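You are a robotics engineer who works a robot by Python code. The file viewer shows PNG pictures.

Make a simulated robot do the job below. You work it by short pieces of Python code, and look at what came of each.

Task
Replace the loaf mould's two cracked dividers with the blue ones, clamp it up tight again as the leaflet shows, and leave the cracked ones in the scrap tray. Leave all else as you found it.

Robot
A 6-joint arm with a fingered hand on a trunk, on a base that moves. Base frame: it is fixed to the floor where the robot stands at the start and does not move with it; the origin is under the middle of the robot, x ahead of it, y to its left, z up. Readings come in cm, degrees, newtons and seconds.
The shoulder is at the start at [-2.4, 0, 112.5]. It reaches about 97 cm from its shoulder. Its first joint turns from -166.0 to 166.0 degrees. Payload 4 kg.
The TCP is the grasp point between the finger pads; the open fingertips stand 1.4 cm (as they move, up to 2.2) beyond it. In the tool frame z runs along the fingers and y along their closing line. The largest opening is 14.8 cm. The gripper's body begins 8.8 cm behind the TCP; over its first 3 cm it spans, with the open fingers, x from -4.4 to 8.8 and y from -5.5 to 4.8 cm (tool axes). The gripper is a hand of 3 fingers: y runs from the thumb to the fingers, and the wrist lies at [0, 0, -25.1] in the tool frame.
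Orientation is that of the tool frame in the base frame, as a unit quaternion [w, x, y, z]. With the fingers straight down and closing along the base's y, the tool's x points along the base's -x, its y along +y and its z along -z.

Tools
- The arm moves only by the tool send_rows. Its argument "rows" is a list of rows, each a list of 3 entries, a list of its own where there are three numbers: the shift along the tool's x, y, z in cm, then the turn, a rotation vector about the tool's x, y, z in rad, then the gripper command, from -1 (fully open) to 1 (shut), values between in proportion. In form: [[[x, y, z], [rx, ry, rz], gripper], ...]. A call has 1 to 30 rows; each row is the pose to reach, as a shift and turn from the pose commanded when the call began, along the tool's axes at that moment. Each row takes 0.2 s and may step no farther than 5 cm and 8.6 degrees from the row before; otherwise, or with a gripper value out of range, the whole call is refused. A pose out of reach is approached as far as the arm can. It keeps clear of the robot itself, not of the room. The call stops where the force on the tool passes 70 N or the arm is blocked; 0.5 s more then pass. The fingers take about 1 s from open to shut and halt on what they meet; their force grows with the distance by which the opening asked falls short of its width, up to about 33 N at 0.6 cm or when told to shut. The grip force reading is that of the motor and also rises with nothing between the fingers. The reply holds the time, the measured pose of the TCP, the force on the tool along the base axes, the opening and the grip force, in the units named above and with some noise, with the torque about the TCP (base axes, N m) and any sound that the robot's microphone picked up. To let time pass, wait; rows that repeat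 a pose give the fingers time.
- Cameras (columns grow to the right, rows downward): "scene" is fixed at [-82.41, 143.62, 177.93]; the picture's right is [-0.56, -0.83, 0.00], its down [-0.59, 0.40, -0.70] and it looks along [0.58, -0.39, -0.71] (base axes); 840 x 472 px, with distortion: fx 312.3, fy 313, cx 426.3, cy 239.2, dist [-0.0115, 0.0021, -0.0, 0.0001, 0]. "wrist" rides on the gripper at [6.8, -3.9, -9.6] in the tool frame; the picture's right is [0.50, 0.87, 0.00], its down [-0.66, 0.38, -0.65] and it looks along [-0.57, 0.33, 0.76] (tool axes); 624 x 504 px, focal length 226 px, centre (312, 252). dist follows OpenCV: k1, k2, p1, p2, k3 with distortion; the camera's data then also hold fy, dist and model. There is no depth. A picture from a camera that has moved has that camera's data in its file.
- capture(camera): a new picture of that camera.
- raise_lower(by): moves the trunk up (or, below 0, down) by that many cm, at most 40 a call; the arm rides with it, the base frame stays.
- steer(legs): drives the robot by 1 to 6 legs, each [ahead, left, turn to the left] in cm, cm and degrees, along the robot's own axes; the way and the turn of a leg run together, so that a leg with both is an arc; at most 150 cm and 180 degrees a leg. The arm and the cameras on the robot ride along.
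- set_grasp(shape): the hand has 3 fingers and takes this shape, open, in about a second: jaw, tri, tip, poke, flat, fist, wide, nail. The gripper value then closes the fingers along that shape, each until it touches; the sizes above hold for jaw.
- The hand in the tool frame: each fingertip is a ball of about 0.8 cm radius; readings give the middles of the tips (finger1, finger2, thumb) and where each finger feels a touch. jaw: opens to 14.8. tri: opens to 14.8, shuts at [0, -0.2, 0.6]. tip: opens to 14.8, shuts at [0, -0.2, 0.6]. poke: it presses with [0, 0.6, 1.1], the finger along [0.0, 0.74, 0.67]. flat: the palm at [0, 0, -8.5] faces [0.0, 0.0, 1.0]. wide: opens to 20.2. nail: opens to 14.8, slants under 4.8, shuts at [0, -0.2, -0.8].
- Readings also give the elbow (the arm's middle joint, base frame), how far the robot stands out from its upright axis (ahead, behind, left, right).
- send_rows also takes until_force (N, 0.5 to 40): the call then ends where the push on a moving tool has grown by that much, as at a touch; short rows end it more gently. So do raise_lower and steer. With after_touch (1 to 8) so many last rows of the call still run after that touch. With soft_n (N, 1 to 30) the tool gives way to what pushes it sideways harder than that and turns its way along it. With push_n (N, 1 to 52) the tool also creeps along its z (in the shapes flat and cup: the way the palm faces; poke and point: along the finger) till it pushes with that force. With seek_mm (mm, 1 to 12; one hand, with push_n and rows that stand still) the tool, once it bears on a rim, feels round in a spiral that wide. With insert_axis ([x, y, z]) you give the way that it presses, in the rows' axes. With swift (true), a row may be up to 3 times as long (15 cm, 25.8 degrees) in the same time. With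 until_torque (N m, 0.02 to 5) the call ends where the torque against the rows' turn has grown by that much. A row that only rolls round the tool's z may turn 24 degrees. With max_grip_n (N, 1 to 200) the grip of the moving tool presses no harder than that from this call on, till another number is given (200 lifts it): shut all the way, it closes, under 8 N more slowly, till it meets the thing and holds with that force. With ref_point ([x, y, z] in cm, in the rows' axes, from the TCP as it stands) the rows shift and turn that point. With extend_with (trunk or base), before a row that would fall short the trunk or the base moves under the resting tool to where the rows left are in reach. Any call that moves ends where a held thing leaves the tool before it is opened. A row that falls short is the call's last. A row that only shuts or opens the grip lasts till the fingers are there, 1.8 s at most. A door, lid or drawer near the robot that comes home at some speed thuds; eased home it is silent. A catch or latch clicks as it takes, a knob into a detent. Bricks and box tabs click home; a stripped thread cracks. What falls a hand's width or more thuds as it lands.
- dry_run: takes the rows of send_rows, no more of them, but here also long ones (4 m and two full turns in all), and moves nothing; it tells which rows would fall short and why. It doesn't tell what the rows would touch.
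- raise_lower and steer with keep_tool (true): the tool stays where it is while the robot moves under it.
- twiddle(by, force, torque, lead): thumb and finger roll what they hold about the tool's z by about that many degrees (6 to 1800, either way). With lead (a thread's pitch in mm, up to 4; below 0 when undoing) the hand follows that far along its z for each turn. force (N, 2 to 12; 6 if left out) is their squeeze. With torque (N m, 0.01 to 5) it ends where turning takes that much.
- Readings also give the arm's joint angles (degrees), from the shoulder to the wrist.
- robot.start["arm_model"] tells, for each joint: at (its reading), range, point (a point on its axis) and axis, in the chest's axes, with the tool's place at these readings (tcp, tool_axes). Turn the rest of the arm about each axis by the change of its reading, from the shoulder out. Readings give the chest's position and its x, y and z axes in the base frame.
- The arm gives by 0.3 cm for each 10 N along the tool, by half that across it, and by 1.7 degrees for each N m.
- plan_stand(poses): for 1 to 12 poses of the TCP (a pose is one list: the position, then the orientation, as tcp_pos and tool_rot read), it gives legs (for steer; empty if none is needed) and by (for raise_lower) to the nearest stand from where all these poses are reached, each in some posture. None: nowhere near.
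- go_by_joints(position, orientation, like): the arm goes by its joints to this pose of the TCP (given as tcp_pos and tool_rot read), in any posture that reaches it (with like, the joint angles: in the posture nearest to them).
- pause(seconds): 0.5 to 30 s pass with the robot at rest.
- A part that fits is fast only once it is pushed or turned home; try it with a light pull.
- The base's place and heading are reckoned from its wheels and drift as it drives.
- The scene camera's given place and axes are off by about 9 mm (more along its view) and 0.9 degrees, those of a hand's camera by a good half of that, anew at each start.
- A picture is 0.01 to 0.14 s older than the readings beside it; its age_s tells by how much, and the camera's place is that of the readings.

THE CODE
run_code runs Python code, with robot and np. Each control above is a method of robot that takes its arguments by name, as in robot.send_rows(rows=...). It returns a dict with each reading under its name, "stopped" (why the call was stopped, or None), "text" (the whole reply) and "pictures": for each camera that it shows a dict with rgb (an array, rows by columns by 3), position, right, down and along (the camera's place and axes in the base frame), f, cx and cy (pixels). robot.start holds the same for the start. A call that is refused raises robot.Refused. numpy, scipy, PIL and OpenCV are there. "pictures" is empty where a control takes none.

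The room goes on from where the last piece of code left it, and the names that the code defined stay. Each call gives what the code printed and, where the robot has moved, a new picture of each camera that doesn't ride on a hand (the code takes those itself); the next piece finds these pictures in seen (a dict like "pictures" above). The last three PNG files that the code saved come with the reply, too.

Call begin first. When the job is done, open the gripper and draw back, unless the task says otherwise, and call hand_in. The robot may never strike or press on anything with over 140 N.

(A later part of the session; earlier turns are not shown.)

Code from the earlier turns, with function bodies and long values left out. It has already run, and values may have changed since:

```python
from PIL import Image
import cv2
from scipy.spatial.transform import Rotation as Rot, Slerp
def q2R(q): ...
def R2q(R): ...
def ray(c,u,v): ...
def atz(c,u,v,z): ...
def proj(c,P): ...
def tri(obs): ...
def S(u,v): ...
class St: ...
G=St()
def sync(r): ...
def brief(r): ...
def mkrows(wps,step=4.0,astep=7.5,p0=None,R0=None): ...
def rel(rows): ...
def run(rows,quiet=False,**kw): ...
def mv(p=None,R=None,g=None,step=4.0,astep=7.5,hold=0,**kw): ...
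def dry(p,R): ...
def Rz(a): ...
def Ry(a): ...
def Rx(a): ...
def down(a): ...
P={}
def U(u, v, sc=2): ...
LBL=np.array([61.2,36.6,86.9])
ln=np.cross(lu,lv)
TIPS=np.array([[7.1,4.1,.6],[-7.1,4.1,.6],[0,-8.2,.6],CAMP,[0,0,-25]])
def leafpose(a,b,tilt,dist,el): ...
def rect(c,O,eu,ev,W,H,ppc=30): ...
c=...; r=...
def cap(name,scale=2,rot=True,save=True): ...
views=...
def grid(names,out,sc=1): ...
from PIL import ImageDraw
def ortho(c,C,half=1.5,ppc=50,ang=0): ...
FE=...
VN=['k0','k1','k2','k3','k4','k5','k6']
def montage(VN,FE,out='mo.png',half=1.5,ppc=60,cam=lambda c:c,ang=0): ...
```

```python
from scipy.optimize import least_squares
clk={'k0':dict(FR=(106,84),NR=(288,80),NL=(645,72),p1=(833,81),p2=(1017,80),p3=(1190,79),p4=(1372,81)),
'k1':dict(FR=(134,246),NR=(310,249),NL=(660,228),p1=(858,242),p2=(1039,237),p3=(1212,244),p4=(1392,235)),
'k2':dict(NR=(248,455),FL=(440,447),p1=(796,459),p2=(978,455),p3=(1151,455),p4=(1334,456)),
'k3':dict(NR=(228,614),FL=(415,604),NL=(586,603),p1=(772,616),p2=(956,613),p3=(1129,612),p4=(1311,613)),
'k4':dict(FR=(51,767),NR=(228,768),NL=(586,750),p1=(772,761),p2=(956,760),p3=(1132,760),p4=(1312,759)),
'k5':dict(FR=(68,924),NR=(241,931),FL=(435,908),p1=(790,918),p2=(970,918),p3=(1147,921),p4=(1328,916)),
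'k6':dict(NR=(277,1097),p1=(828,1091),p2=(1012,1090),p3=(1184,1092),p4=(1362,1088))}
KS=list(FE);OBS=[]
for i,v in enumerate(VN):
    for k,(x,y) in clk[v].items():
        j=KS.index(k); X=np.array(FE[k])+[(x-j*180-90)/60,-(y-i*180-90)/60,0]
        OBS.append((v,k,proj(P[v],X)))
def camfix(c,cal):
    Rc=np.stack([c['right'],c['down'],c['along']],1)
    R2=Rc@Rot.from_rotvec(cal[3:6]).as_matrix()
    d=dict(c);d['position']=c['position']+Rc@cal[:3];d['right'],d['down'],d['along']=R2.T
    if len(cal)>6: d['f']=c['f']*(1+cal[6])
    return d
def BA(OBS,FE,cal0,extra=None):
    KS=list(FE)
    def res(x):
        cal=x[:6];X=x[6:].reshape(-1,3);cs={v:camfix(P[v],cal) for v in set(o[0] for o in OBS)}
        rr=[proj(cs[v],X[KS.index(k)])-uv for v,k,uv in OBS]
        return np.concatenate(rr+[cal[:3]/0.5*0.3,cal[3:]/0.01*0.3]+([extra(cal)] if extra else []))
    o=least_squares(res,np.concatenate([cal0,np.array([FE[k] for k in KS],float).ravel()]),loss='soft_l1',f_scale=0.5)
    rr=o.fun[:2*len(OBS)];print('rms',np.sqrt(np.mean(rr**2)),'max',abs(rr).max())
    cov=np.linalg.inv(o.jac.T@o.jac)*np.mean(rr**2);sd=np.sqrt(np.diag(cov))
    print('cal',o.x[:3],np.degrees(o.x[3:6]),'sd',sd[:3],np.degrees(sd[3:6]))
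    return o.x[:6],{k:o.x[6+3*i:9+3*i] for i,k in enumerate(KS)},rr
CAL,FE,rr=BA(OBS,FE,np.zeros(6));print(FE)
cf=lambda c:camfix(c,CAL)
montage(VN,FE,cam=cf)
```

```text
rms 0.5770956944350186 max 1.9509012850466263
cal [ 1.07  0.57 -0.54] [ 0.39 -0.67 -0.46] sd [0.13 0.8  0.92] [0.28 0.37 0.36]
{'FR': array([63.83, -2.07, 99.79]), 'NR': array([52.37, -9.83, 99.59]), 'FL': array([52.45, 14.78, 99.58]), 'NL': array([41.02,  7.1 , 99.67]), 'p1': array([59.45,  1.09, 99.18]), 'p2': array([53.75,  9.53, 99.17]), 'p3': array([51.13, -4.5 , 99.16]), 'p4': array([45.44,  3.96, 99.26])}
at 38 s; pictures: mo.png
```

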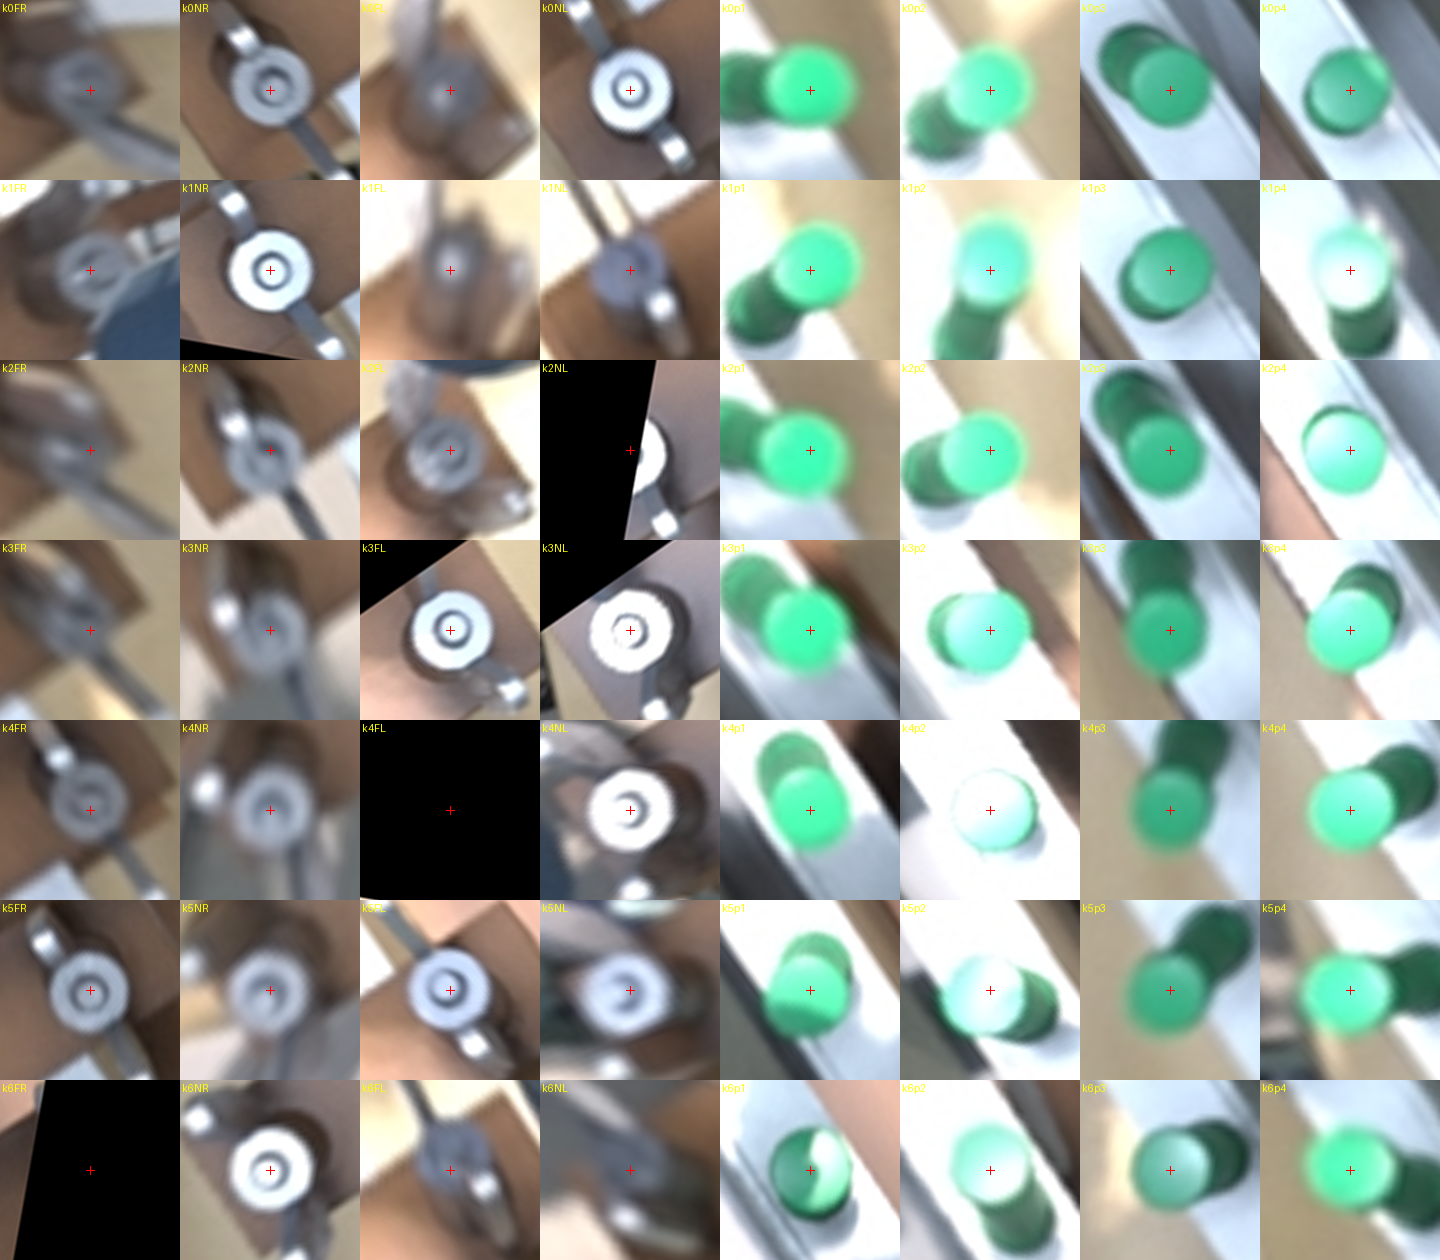

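```python
def minz(p,R): return (np.array(p)+TIPS@R.T)[:,2].min()
def leafd(p,R): return (((np.array(p)+TIPS@R.T)-LBL)@ln).min()
views=[('t1',[54,14,112],Rx(-25)@down(-130)),('t2',[56,-10,111],Rx(25)@down(-80)),('t3',[44,-4,112],Ry(22)@down(-30)),('t4',[58,2,112],Ry(-30)@down(-30)),('t5',[42,14,118],down(-60)),('t6',[52,-14,112],down(10))]
for n,p,R in views: print(n,minz(p,R),leafd(p,R))
for n,p,R in views:
    if minz(p,R)>105 and leafd(p,R)>6:
        mv(p,R,quiet=True); cap(n,save=False); print(n,G.last['tcp_pos'],G.last['joint angles'])
VN2=[v[0] for v in views if v[0] in P]
montage(VN2,FE,cam=cf)
```

```text
t1 109.2286543131297 16.385940103041538
t2 107.802097621718 22.69739133530166
t3 108.37237250386168 28.524117603782067
t4 109.43038475772934 19.368538629227128
t5 117.4 31.924132833125817
t6 111.4 25.499747066802172
t1 [54.42, 14.27, 111.98] [-24.9, 34.1, 0.0, 61.5, -25.7, 88.8, 68.0]
t2 [56.55, -9.76, 110.58] [20.0, 35.0, 0.0, 61.6, 26.0, 85.9, -34.4]
t3 [44.43, -4.0, 111.8] [4.3, 23.2, 0.0, 78.3, -1.1, 92.7, -64.2]
t4 [58.63, 2.4, 111.87] [-2.9, 12.5, 0.0, 98.1, -3.1, 32.1, -55.1]
t5 [42.6, 14.11, 118.05] [-19.2, 6.7, 0.0, 90.6, -2.5, 75.6, -10.7]
t6 [52.54, -13.6, 111.74] [15.0, 23.1, 0.0, 76.2, 2.1, 73.1, -115.7]
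at 55 s; pictures: scene, mo.png
```

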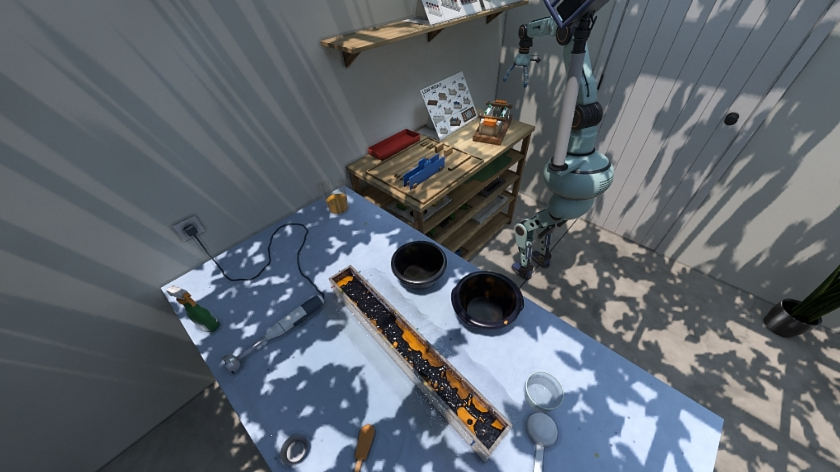

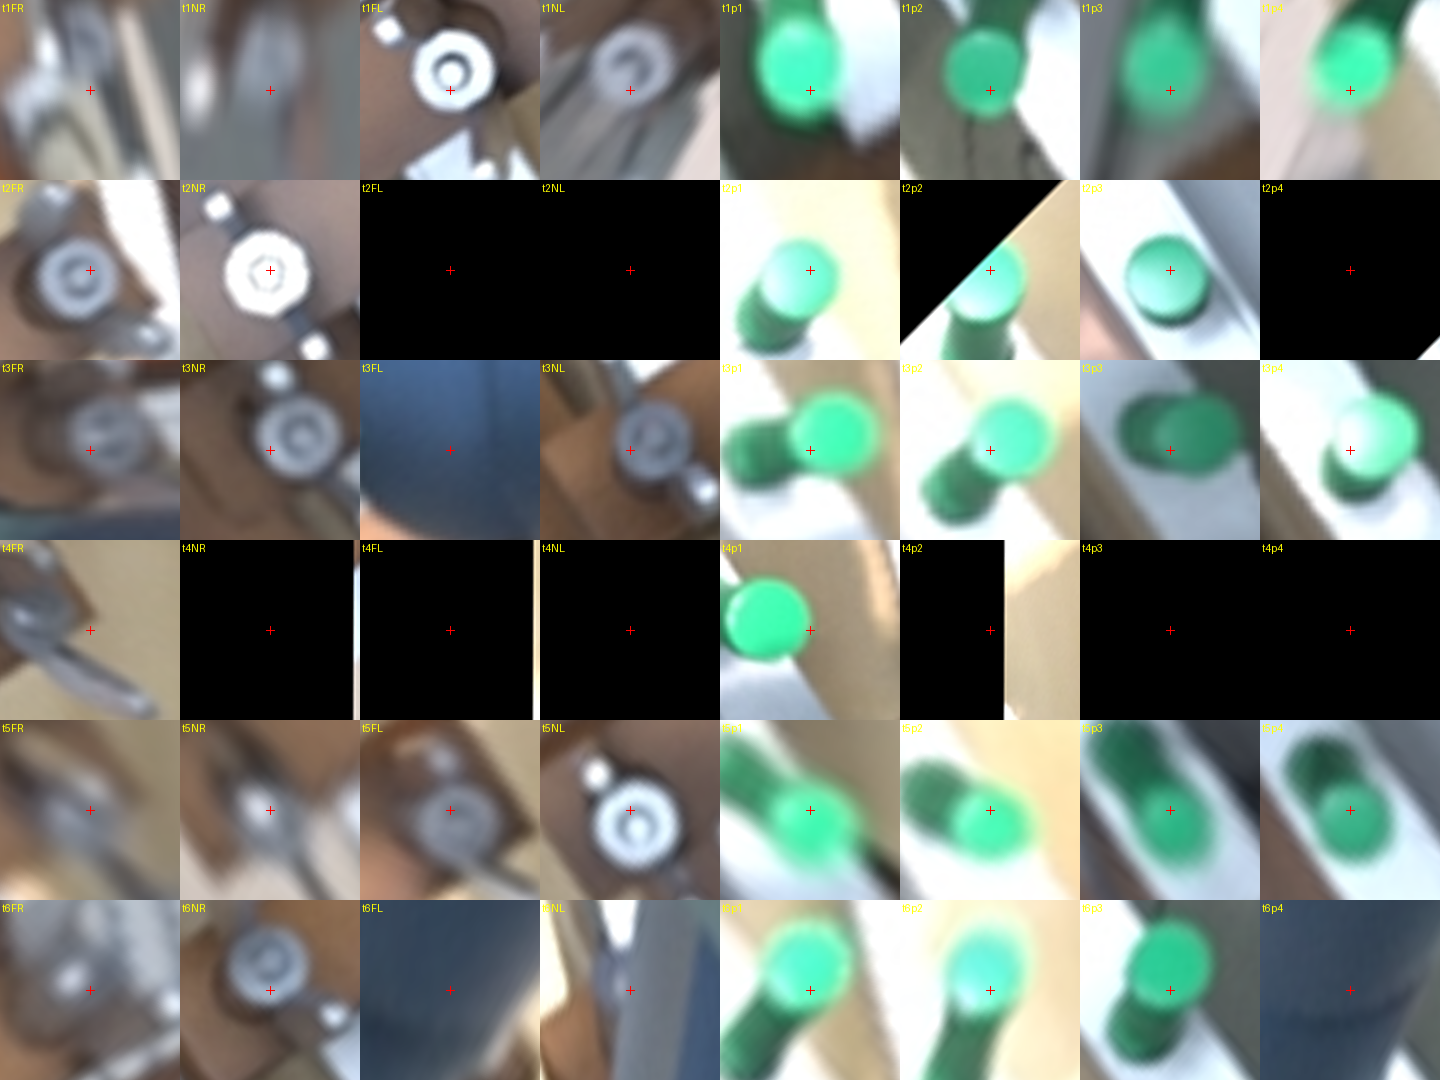

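```python
clk2={'t1':dict(FL=(453,70),NL=(633,66),p1=(799,66),p2=(983,73),p3=(1166,68),p4=(1353,66)),
't2':dict(FR=(78,278),NR=(267,273),p1=(799,279),p3=(1167,277)),
't3':dict(FR=(110,437),NR=(298,436),NL=(654,438),p1=(833,434),p2=(1012,438),p3=(1198,434),p4=(1377,435)),
't4':dict(p1=(768,619)),
't5':dict(FL=(457,825),NL=(637,825),p1=(812,823),p2=(993,824),p3=(1174,824),p4=(1355,823)),
't6':dict(NR=(268,965),p1=(808,965),p2=(986,970),p3=(1170,965))}
for i,v in enumerate(VN2):
    for k,(x,y) in clk2[v].items():
        j=KS.index(k); X=np.array(FE[k])+[(x-j*180-90)/60,-(y-i*180-90)/60,0]
        OBS.append((v,k,proj(cf(P[v]),X)))
CAL,FE,rr=BA(OBS,FE,CAL);print(FE)
for v in VN+VN2:
    e=np.array([rr[2*i:2*i+2] for i,o in enumerate(OBS) if o[0]==v]);print(v,e.mean(0),e.std(0))
for a,b in [('FR','FL'),('NR','NL'),('FR','NR'),('FL','NL'),('p1','p2'),('p1','p3')]:
    d=FE[b]-FE[a];print(a,b,np.linalg.norm(d),np.degrees(np.arctan2(d[1],d[0])))
montage(VN2+['k0','k5'],FE,cam=cf)
```

```text
rms 0.5964272269968143 max 1.565903591011164
cal [ 0.87 -0.04  0.44] [ 0.4  -0.36 -0.33] sd [0.07 0.07 0.05] [0.14 0.14 0.12]
{'FR': array([63.61, -1.97, 99.  ]), 'NR': array([52.38, -9.55, 98.92]), 'FL': array([52.44, 14.55, 98.79]), 'NL': array([41.21,  6.98, 98.93]), 'p1': array([59.27,  1.15, 98.53]), 'p2': array([53.68,  9.38, 98.51]), 'p3': array([51.16, -4.36, 98.47]), 'p4': array([45.57,  3.92, 98.53])}
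k0 [-0.93 -0.86] [0.36 0.5 ]
k1 [0.51 0.17] [0.32 0.51]
k2 [1.02 0.74] [0.26 0.33]
k3 [0.44 0.  ] [0.34 0.32]
k4 [-0.3   0.02] [0.29 0.16]
k5 [-0.23 -0.43] [0.36 0.29]
k6 [0.06 0.58] [0.4  0.47]
t1 [0.43 0.37] [0.28 0.18]
t2 [0.09 0.1 ] [0.38 0.19]
t3 [-0.75  0.19] [0.4  0.17]
t4 [-1.12 -0.55] [0. 0.]
t5 [ 0.29 -0.12] [0.13 0.26]
t6 [-0.23 -0.39] [0.06 0.19]
FR FL 19.933491206657045 124.05048983569287
NR NL 19.949601086519213 124.02513475519211
FR NR 13.551214215895182 -145.9660528243118
FL NL 13.54285397043212 -146.03924144896982
p1 p2 9.94839223222845 124.18019857039452
p1 p3 9.797992983478862 -145.84037888562148
at 55 s; pictures: mo.png
```

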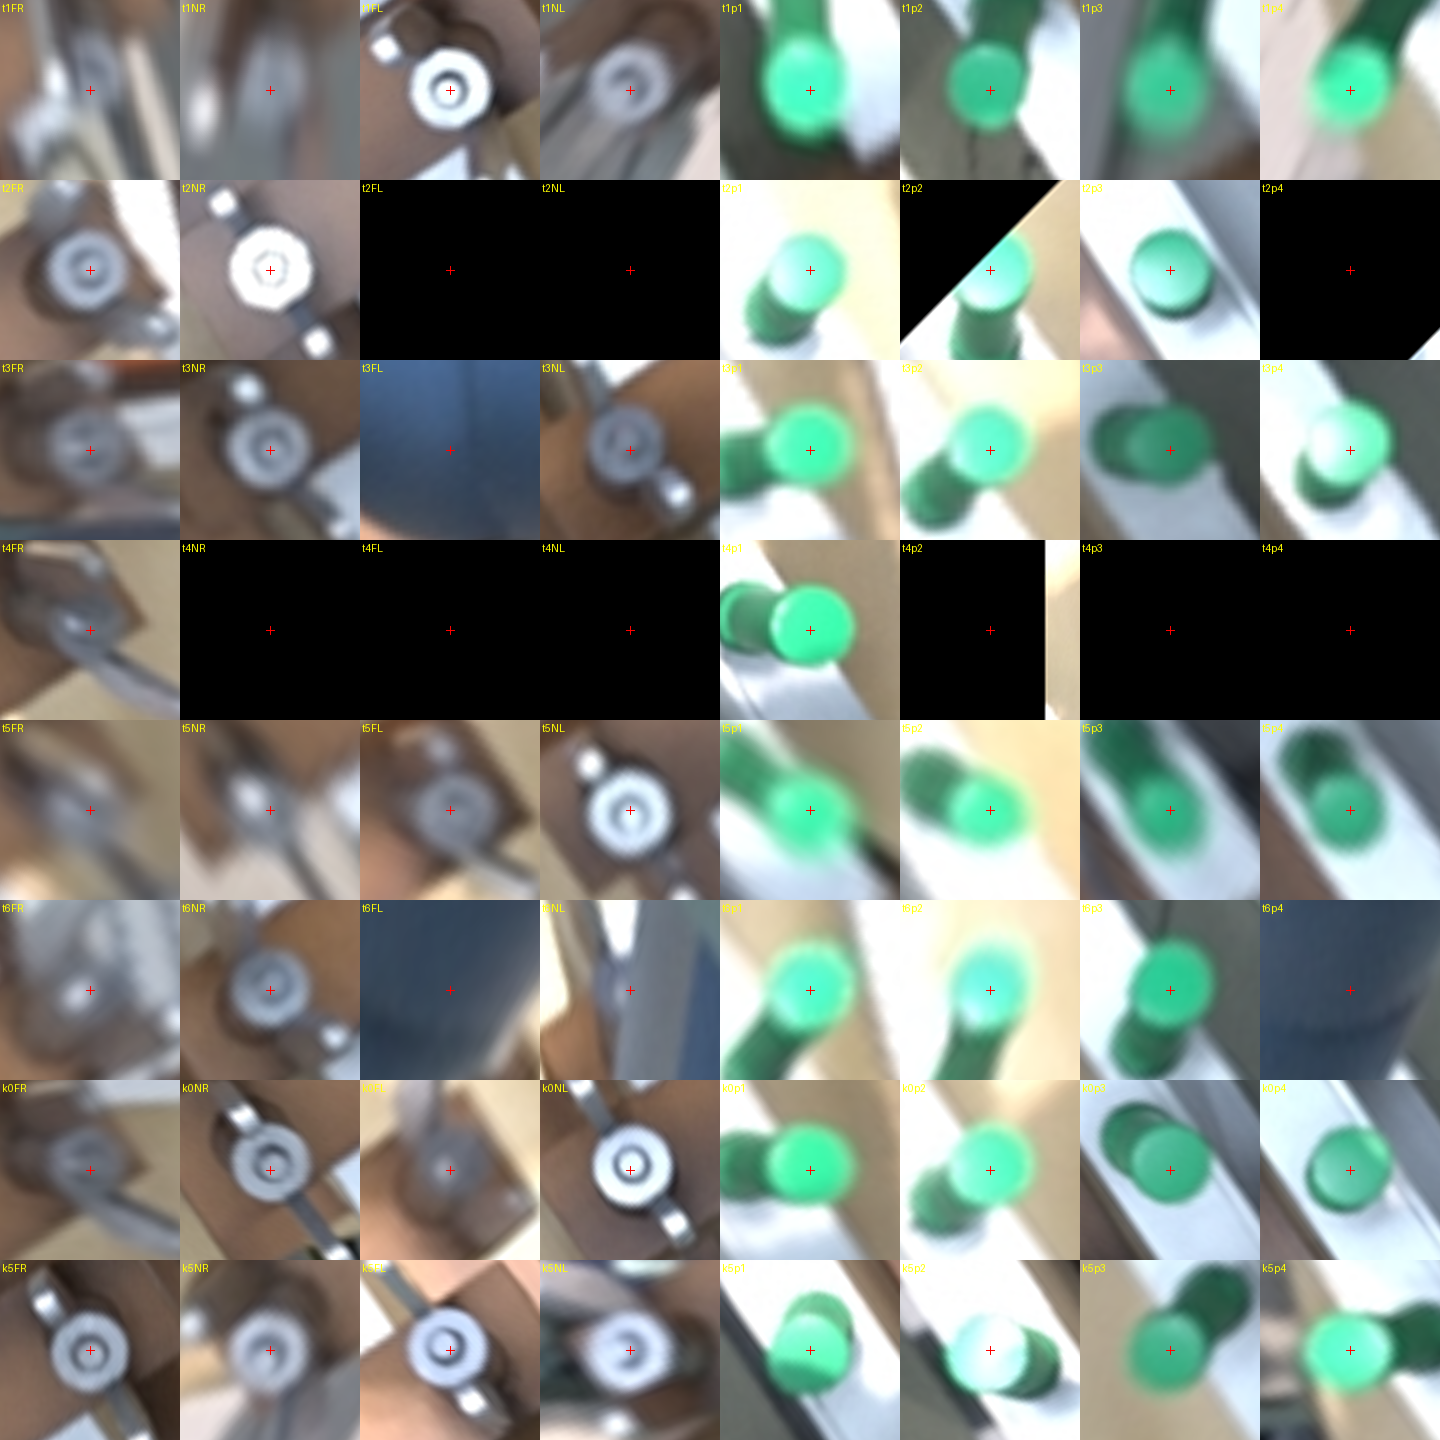

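```python
MC=np.mean([FE[k] for k in('FR','NR','FL','NL')],0);MC[2]=0;MA=34.04
mv_=np.array([np.cos(np.radians(MA)),np.sin(np.radians(MA)),0]);mu=np.array([mv_[1],-mv_[0],0]) # mu: to the right (from robot), mv_: far
ez=np.array([0,0,1.])
def M(a,b,z): return MC+mu*a+mv_*b+ez*z
def Mi(X): X=np.array(X)-MC; return np.array([X@mu,X@mv_,X[2]])
def section(c,O,eu,ev,ur,vr,ppc=40,gridstep=1,lab=True):
    nu=int((ur[1]-ur[0])*ppc);nv=int((vr[1]-vr[0])*ppc)
    uu,vv=np.meshgrid(ur[0]+(np.arange(nu)+.5)/ppc,vr[1]-(np.arange(nv)+.5)/ppc)
    X=np.array(O)+uu[...,None]*eu+vv[...,None]*ev
    m=proj(c,X).astype(np.float32)
    im=Image.fromarray(cv2.remap(c['rgb'],m[...,0],m[...,1],cv2.INTER_CUBIC));d=ImageDraw.Draw(im)
    if gridstep:
      for u in np.arange(np.ceil(ur[0]/gridstep)*gridstep,ur[1],gridstep):
        x=(u-ur[0])*ppc
        if lab: d.text((x+2,0),'%g'%round(u,2),fill='yellow')
        for v in np.arange(np.ceil(vr[0]/gridstep)*gridstep,vr[1],gridstep):
            y=(vr[1]-v)*ppc; d.rectangle([x-1,y-1,x,y],fill='red')
      for v in np.arange(np.ceil(vr[0]/gridstep)*gridstep,vr[1],gridstep):
        if lab: d.text((0,(vr[1]-v)*ppc-5),'%g'%round(v,2),fill='yellow')
    return im
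def stack(ims,out,horiz=False):
    if horiz:
        g=Image.new('RGB',(sum(i.width for i in ims),max(i.height for i in ims)));x=0
        for i in ims:g.paste(i,(x,0));x+=i.width
    else:
        g=Image.new('RGB',(max(i.width for i in ims),sum(i.height for i in ims)));y=0
        for i in ims:g.paste(i,(0,y));y+=i.height
    if out: g.save(out)
    return g
print(MC,{k:Mi(v) for k,v in FE.items()})
stack([section(cf(P['k0']),M(0,0,97.9),mu,mv_,(-19,19),(-10,10),36),section(cf(P['k5']),M(0,0,97.9),mu,mv_,(-19,19),(-10,10),36)],'a.png')
stack([section(cf(P['k0']),M(0,-1.25,0),mu,ez,(-19,19),(92,101),36),section(cf(P['k5']),M(0,1.25,0),mu,ez,(-19,19),(92,101),36),section(cf(P['k0']),M(0,6.8,0),mu,ez,(-19,19),(94,102),36),section(cf(P['k5']),M(0,-6.8,0),mu,ez,(-19,19),(94,102),36)],'b.png')
```

```text
[52.41  2.5   0.  ] {'FR': array([ 9.97,  6.78, 99.  ]), 'NR': array([ 9.97, -6.78, 98.92]), 'FL': array([-9.96,  6.77, 98.79]), 'NL': array([-9.98, -6.77, 98.93]), 'p1': array([ 4.96,  4.92, 98.53]), 'p2': array([-4.99,  4.9 , 98.51]), 'p3': array([ 4.98, -4.87, 98.47]), 'p4': array([-5.01, -4.87, 98.53])}
at 55 s; pictures: a.png, b.png
```

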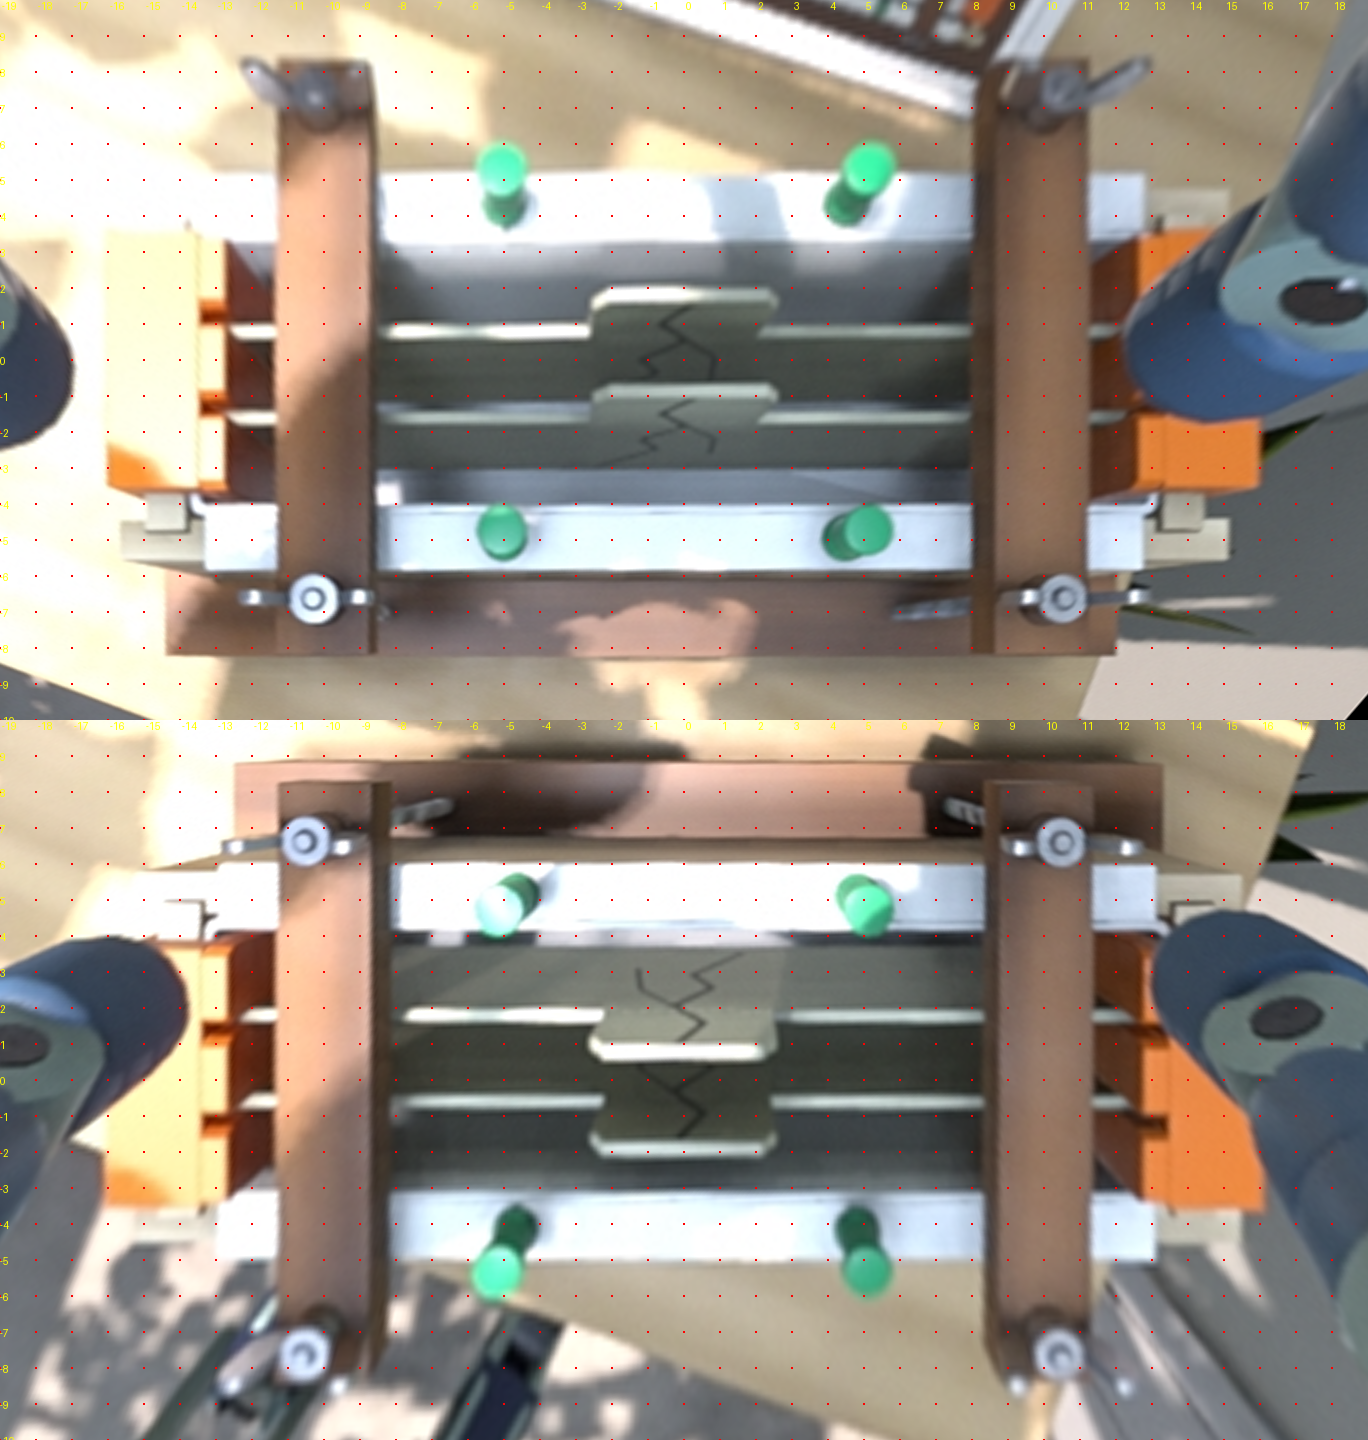

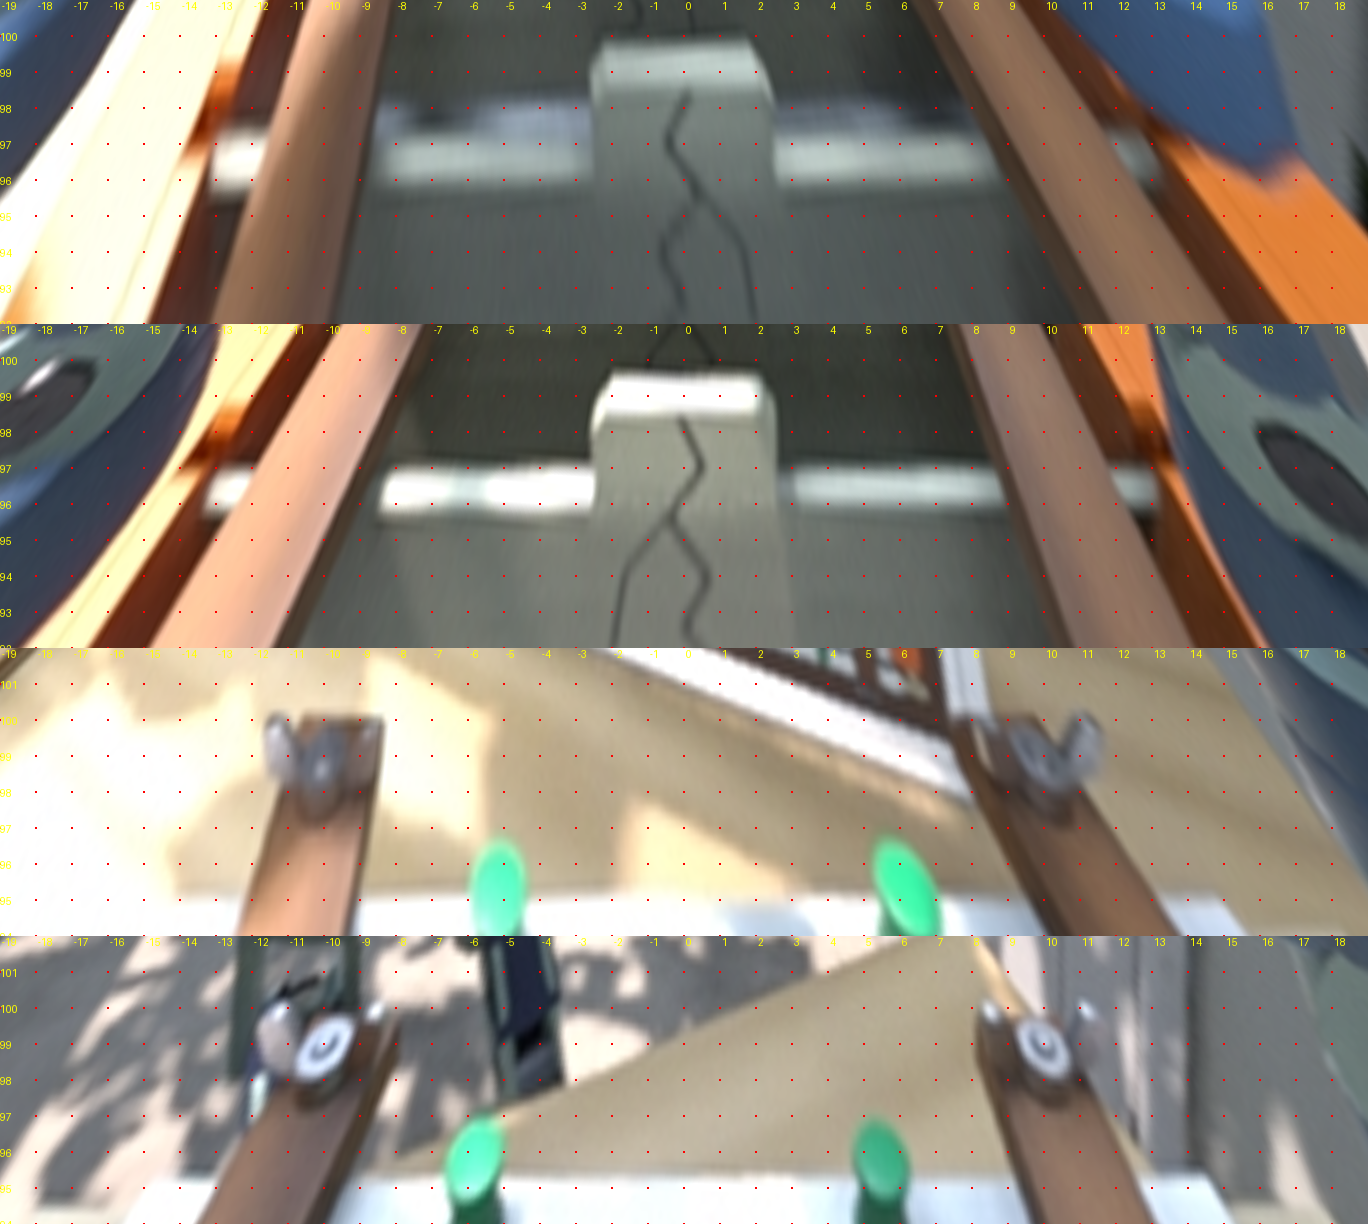

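```python
mv([45,-5,112],down(MA-30),quiet=True)
ims=[]
for sh in ('jaw','tip','nail'):
    r=robot.set_grasp(shape=sh);G.g=-1
    for g in (0.3,0.6,0.75,0.9,1.0):
        r=mv(g=g,hold=2,quiet=True);print(sh,g,r['grip_width'],r['finger_force'],r['fingertips'])
        if g in(0.6,1.0): cap(sh+str(g),save=False)
    mv(g=-1,quiet=True)
grid([sh+str(g) for g in (0.6,1.0) for sh in ('jaw','tip','nail')],'g.png')
print(r['text'])
```

```text
jaw 0.3 5.07 0.1 [[2.89, 1.71, 0.49], [-2.88, 1.72, 0.53], [-0.02, -3.36, 0.63]]
jaw 0.6 2.8 0.1 [[1.91, 1.18, 0.6], [-1.94, 1.1, 0.6], [-0.05, -2.24, 0.63]]
jaw 0.75 1.85 0.0 [[1.56, 0.82, 0.6], [-1.56, 0.79, 0.64], [-0.07, -1.66, 0.66]]
jaw 0.9 0.72 0.1 [[1.0, 0.47, 0.64], [-0.97, 0.6, 0.65], [-0.02, -1.07, 0.47]]
jaw 1.0 0.0 32.5 [[0.51, 0.27, 0.59], [-0.49, 0.26, 0.52], [-0.1, -0.46, 0.5]]
tip 0.3 5.1 0.1 [[2.84, 1.59, 0.64], [-2.86, 1.73, 0.67], [-0.01, -3.41, 0.66]]
tip 0.6 2.85 0.2 [[1.94, 1.15, 0.58], [-1.83, 1.07, 0.53], [0.03, -2.22, 0.62]]
tip 0.75 1.82 0.1 [[1.38, 0.93, 0.57], [-1.5, 0.76, 0.61], [0.07, -1.69, 0.6]]
tip 0.9 0.94 0.0 [[0.86, 0.53, 0.54], [-0.91, 0.41, 0.46], [0.05, -1.14, 0.49]]
tip 1.0 0.01 33.3 [[0.5, 0.38, 0.59], [-0.48, 0.41, 0.61], [-0.01, -0.41, 0.55]]
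nail 0.3 5.03 0.0 [[2.9, 1.65, -0.59], [-2.86, 1.69, -0.61], [0.0, -3.39, -0.57]]
nail 0.6 2.75 0.0 [[1.91, 1.15, -0.81], [-1.95, 1.01, -0.84], [0.11, -2.31, -0.81]]
nail 0.75 1.89 0.1 [[1.51, 0.76, -0.83], [-1.51, 0.85, -0.79], [-0.06, -1.71, -0.85]]
nail 0.9 0.65 0.1 [[0.85, 0.53, -0.75], [-1.06, 0.49, -0.9], [0.0, -1.1, -0.78]]
nail 1.0 0.0 33.6 [[0.49, 0.37, -0.92], [-0.45, 0.4, -0.91], [0.02, -0.45, -0.97]]
clock: 85.8
tcp_pos: [45.61, -4.63, 111.95]
tool_rot: [0.001, -0.037, 0.999, 0.001]
contact_force: [0.2, -0.1, -0.3]
mean force: [-0.23, -0.05, 0.0]
torque: [-0.03, -0.01, -0.03]
grip_width: 0.0
finger_force: 33.6
shape: nail
fingertips: [[0.49, 0.37, -0.92], [-0.45, 0.4, -0.91], [0.02, -0.45, -0.97]]
joint angles: [6.1, 10.2, 0.0, 95.7, 1.0, 66.6, -100.7]
elbow: [12.81, -1.33, 147.25]
joints allow a turn about the tool's z of: [270.0, -70.0]
trunk travel left (down, up): [-27.5, 4.2]
robot x, y, heading: [0.22, -0.07, 0.1]
stands out: [51.2, 27.7, 33.9, 26.0]
chest position: [-5.35, 0.01, 113.09]
chest axes: [[0.9914, 0.0, -0.1311], [0.0, 1.0, 0.0], [0.1311, 0.0, 0.9914]]
at 88 s; pictures: scene, g.png
```

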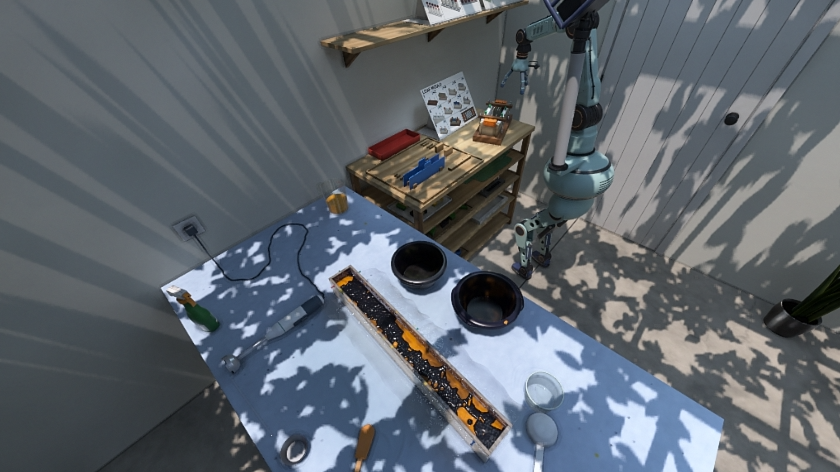

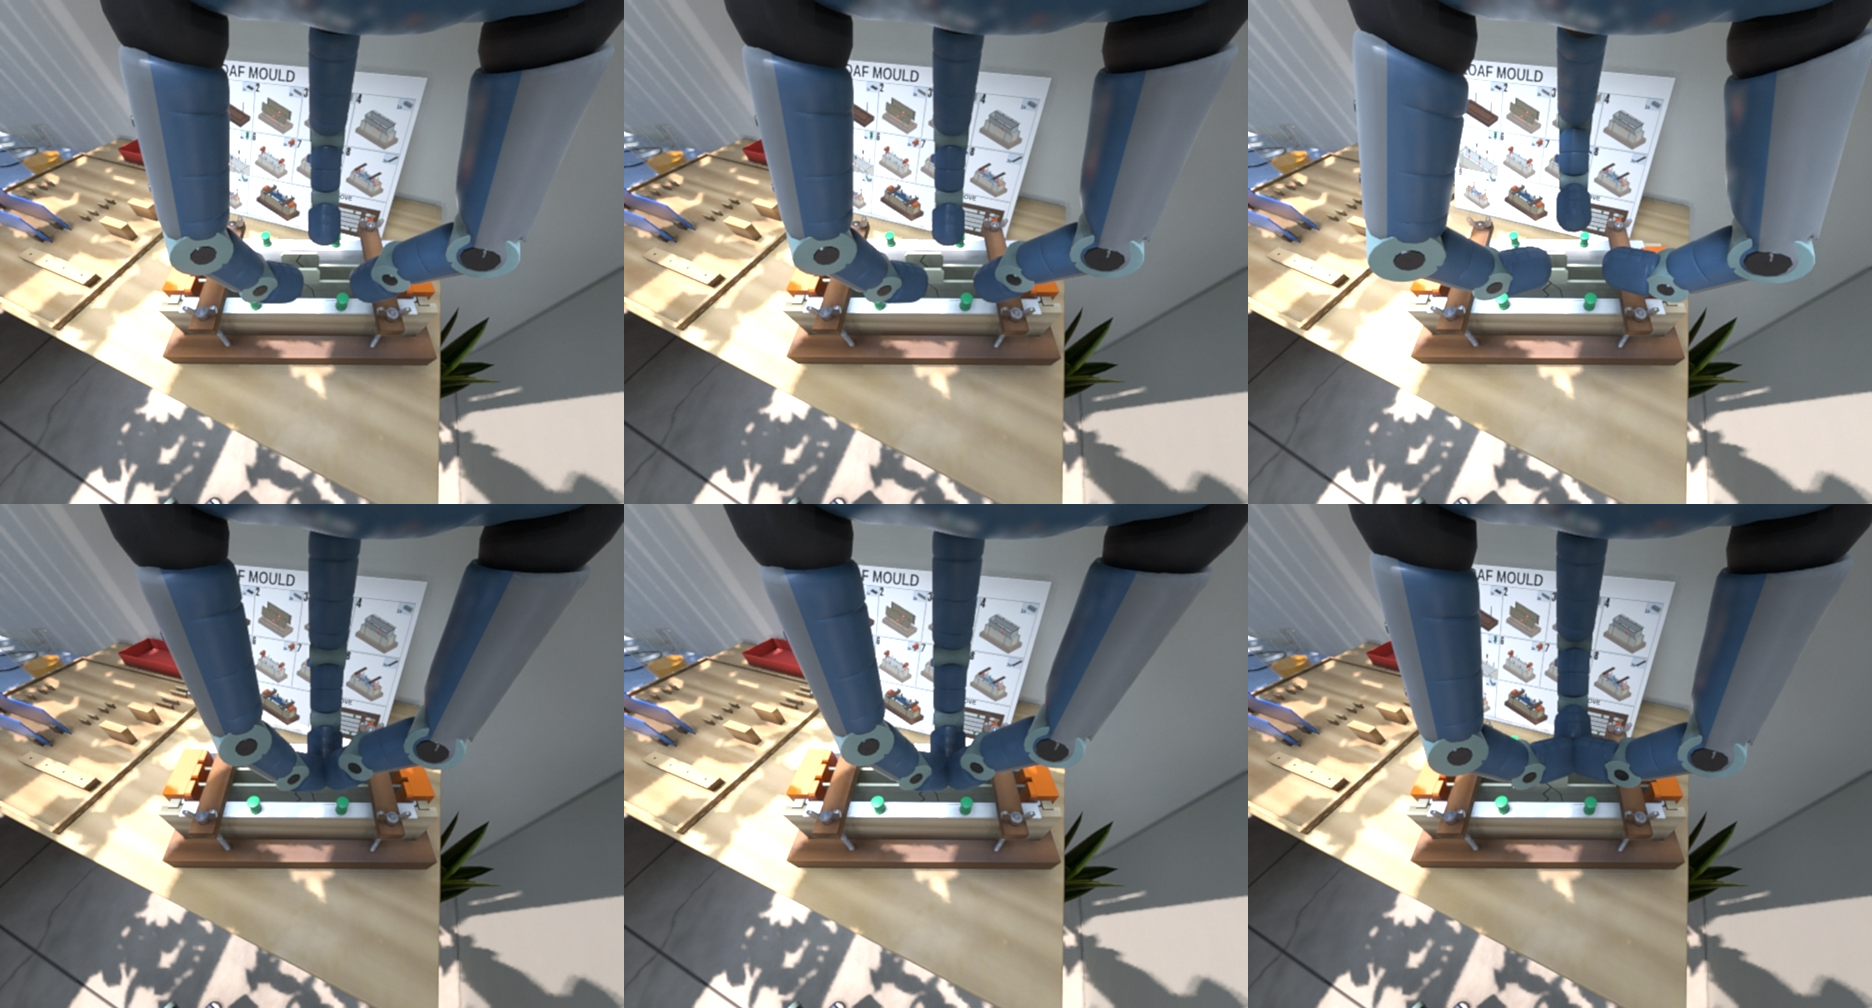

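```python
def perr(p,R,r):
    return np.array(p)-np.array(r['tcp_pos']), np.degrees(Rot.from_matrix(R@q2R(r['tool_rot']).T).as_rotvec())
def goto(p,R=None,g=None,n=2,step=4.0,astep=7.5,quiet=False):
    R=G.R if R is None else R; p=np.array(p,float)
    r=mv(p,R,g,step,astep,hold=1,quiet=True)
    for i in range(n):
        if r['stopped']: break
        e,a=perr(p,R,r)
        if np.linalg.norm(e)<0.04 and np.linalg.norm(a)<0.15: break
        sync(r); r=mv(p,R,hold=1,quiet=True)
    if not quiet: print('goto err',*perr(p,R,r),'F',r['contact_force'],r['stopped'])
    return r
def tips(r=None):
    r=r or G.last; t=np.array(r['fingertips']); return 'r',np.hypot(t[:,0],t[:,1]),'z',t[:,2]
def zoom(c,X,half=45,sc=6,marks=()):
    u,v=proj(cf(c),X);u=int(round(u));v=int(round(v))
    im=Image.fromarray(c['rgb']).crop((u-half,v-half,u+half,v+half)).resize((2*half*sc,)*2,Image.BICUBIC);d=ImageDraw.Draw(im)
    for Y in marks:
        a,b=proj(cf(c),Y);x=(a-(u-half)+.5)*sc;y=(b-(v-half)+.5)*sc;d.line([x-4,y,x+4,y],fill='red');d.line([x,y-4,x,y+4],fill='red')
    return im.rotate(180)
robot.set_grasp(shape='tip');G.g=-1
NUT={'FR':M(10,6.8,98.9),'NR':M(10,-6.8,98.9),'FL':M(-10,6.8,98.9),'NL':M(-10,-6.8,98.9)}
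A0=MA-90
N=NUT['NL']
goto([N[0],N[1],108],down(A0),g=0.35)
goto([N[0],N[1],102.5],down(A0))
c=cap('n1')
zoom(c,N,marks=[N,N+mu*1.6+ez,N-mu*1.6+ez,N-ez]).save('a.png')
stack([section(cf(c),M(-10,-6.8,0),mu,ez,(-2.5,2.5),(96.5,101),120,0.5),section(cf(c),M(-10,-6.8,98.9),mu,mv_,(-2.5,2.5),(-2.5,2.5),120,0.5)],'b.png',True)
```

```text
goto err [ 0.03 -0.2   0.1 ] [ 0.05 -0.15 -0.01] F [-0.7, 0.1, 0.9] None
goto err [ 0.12 -0.12  0.  ] [-0.05 -0.1  -0.01] F [-0.1, 0.8, 0.2] None
at 95 s; pictures: scene, n1.png, a.png, b.png
```

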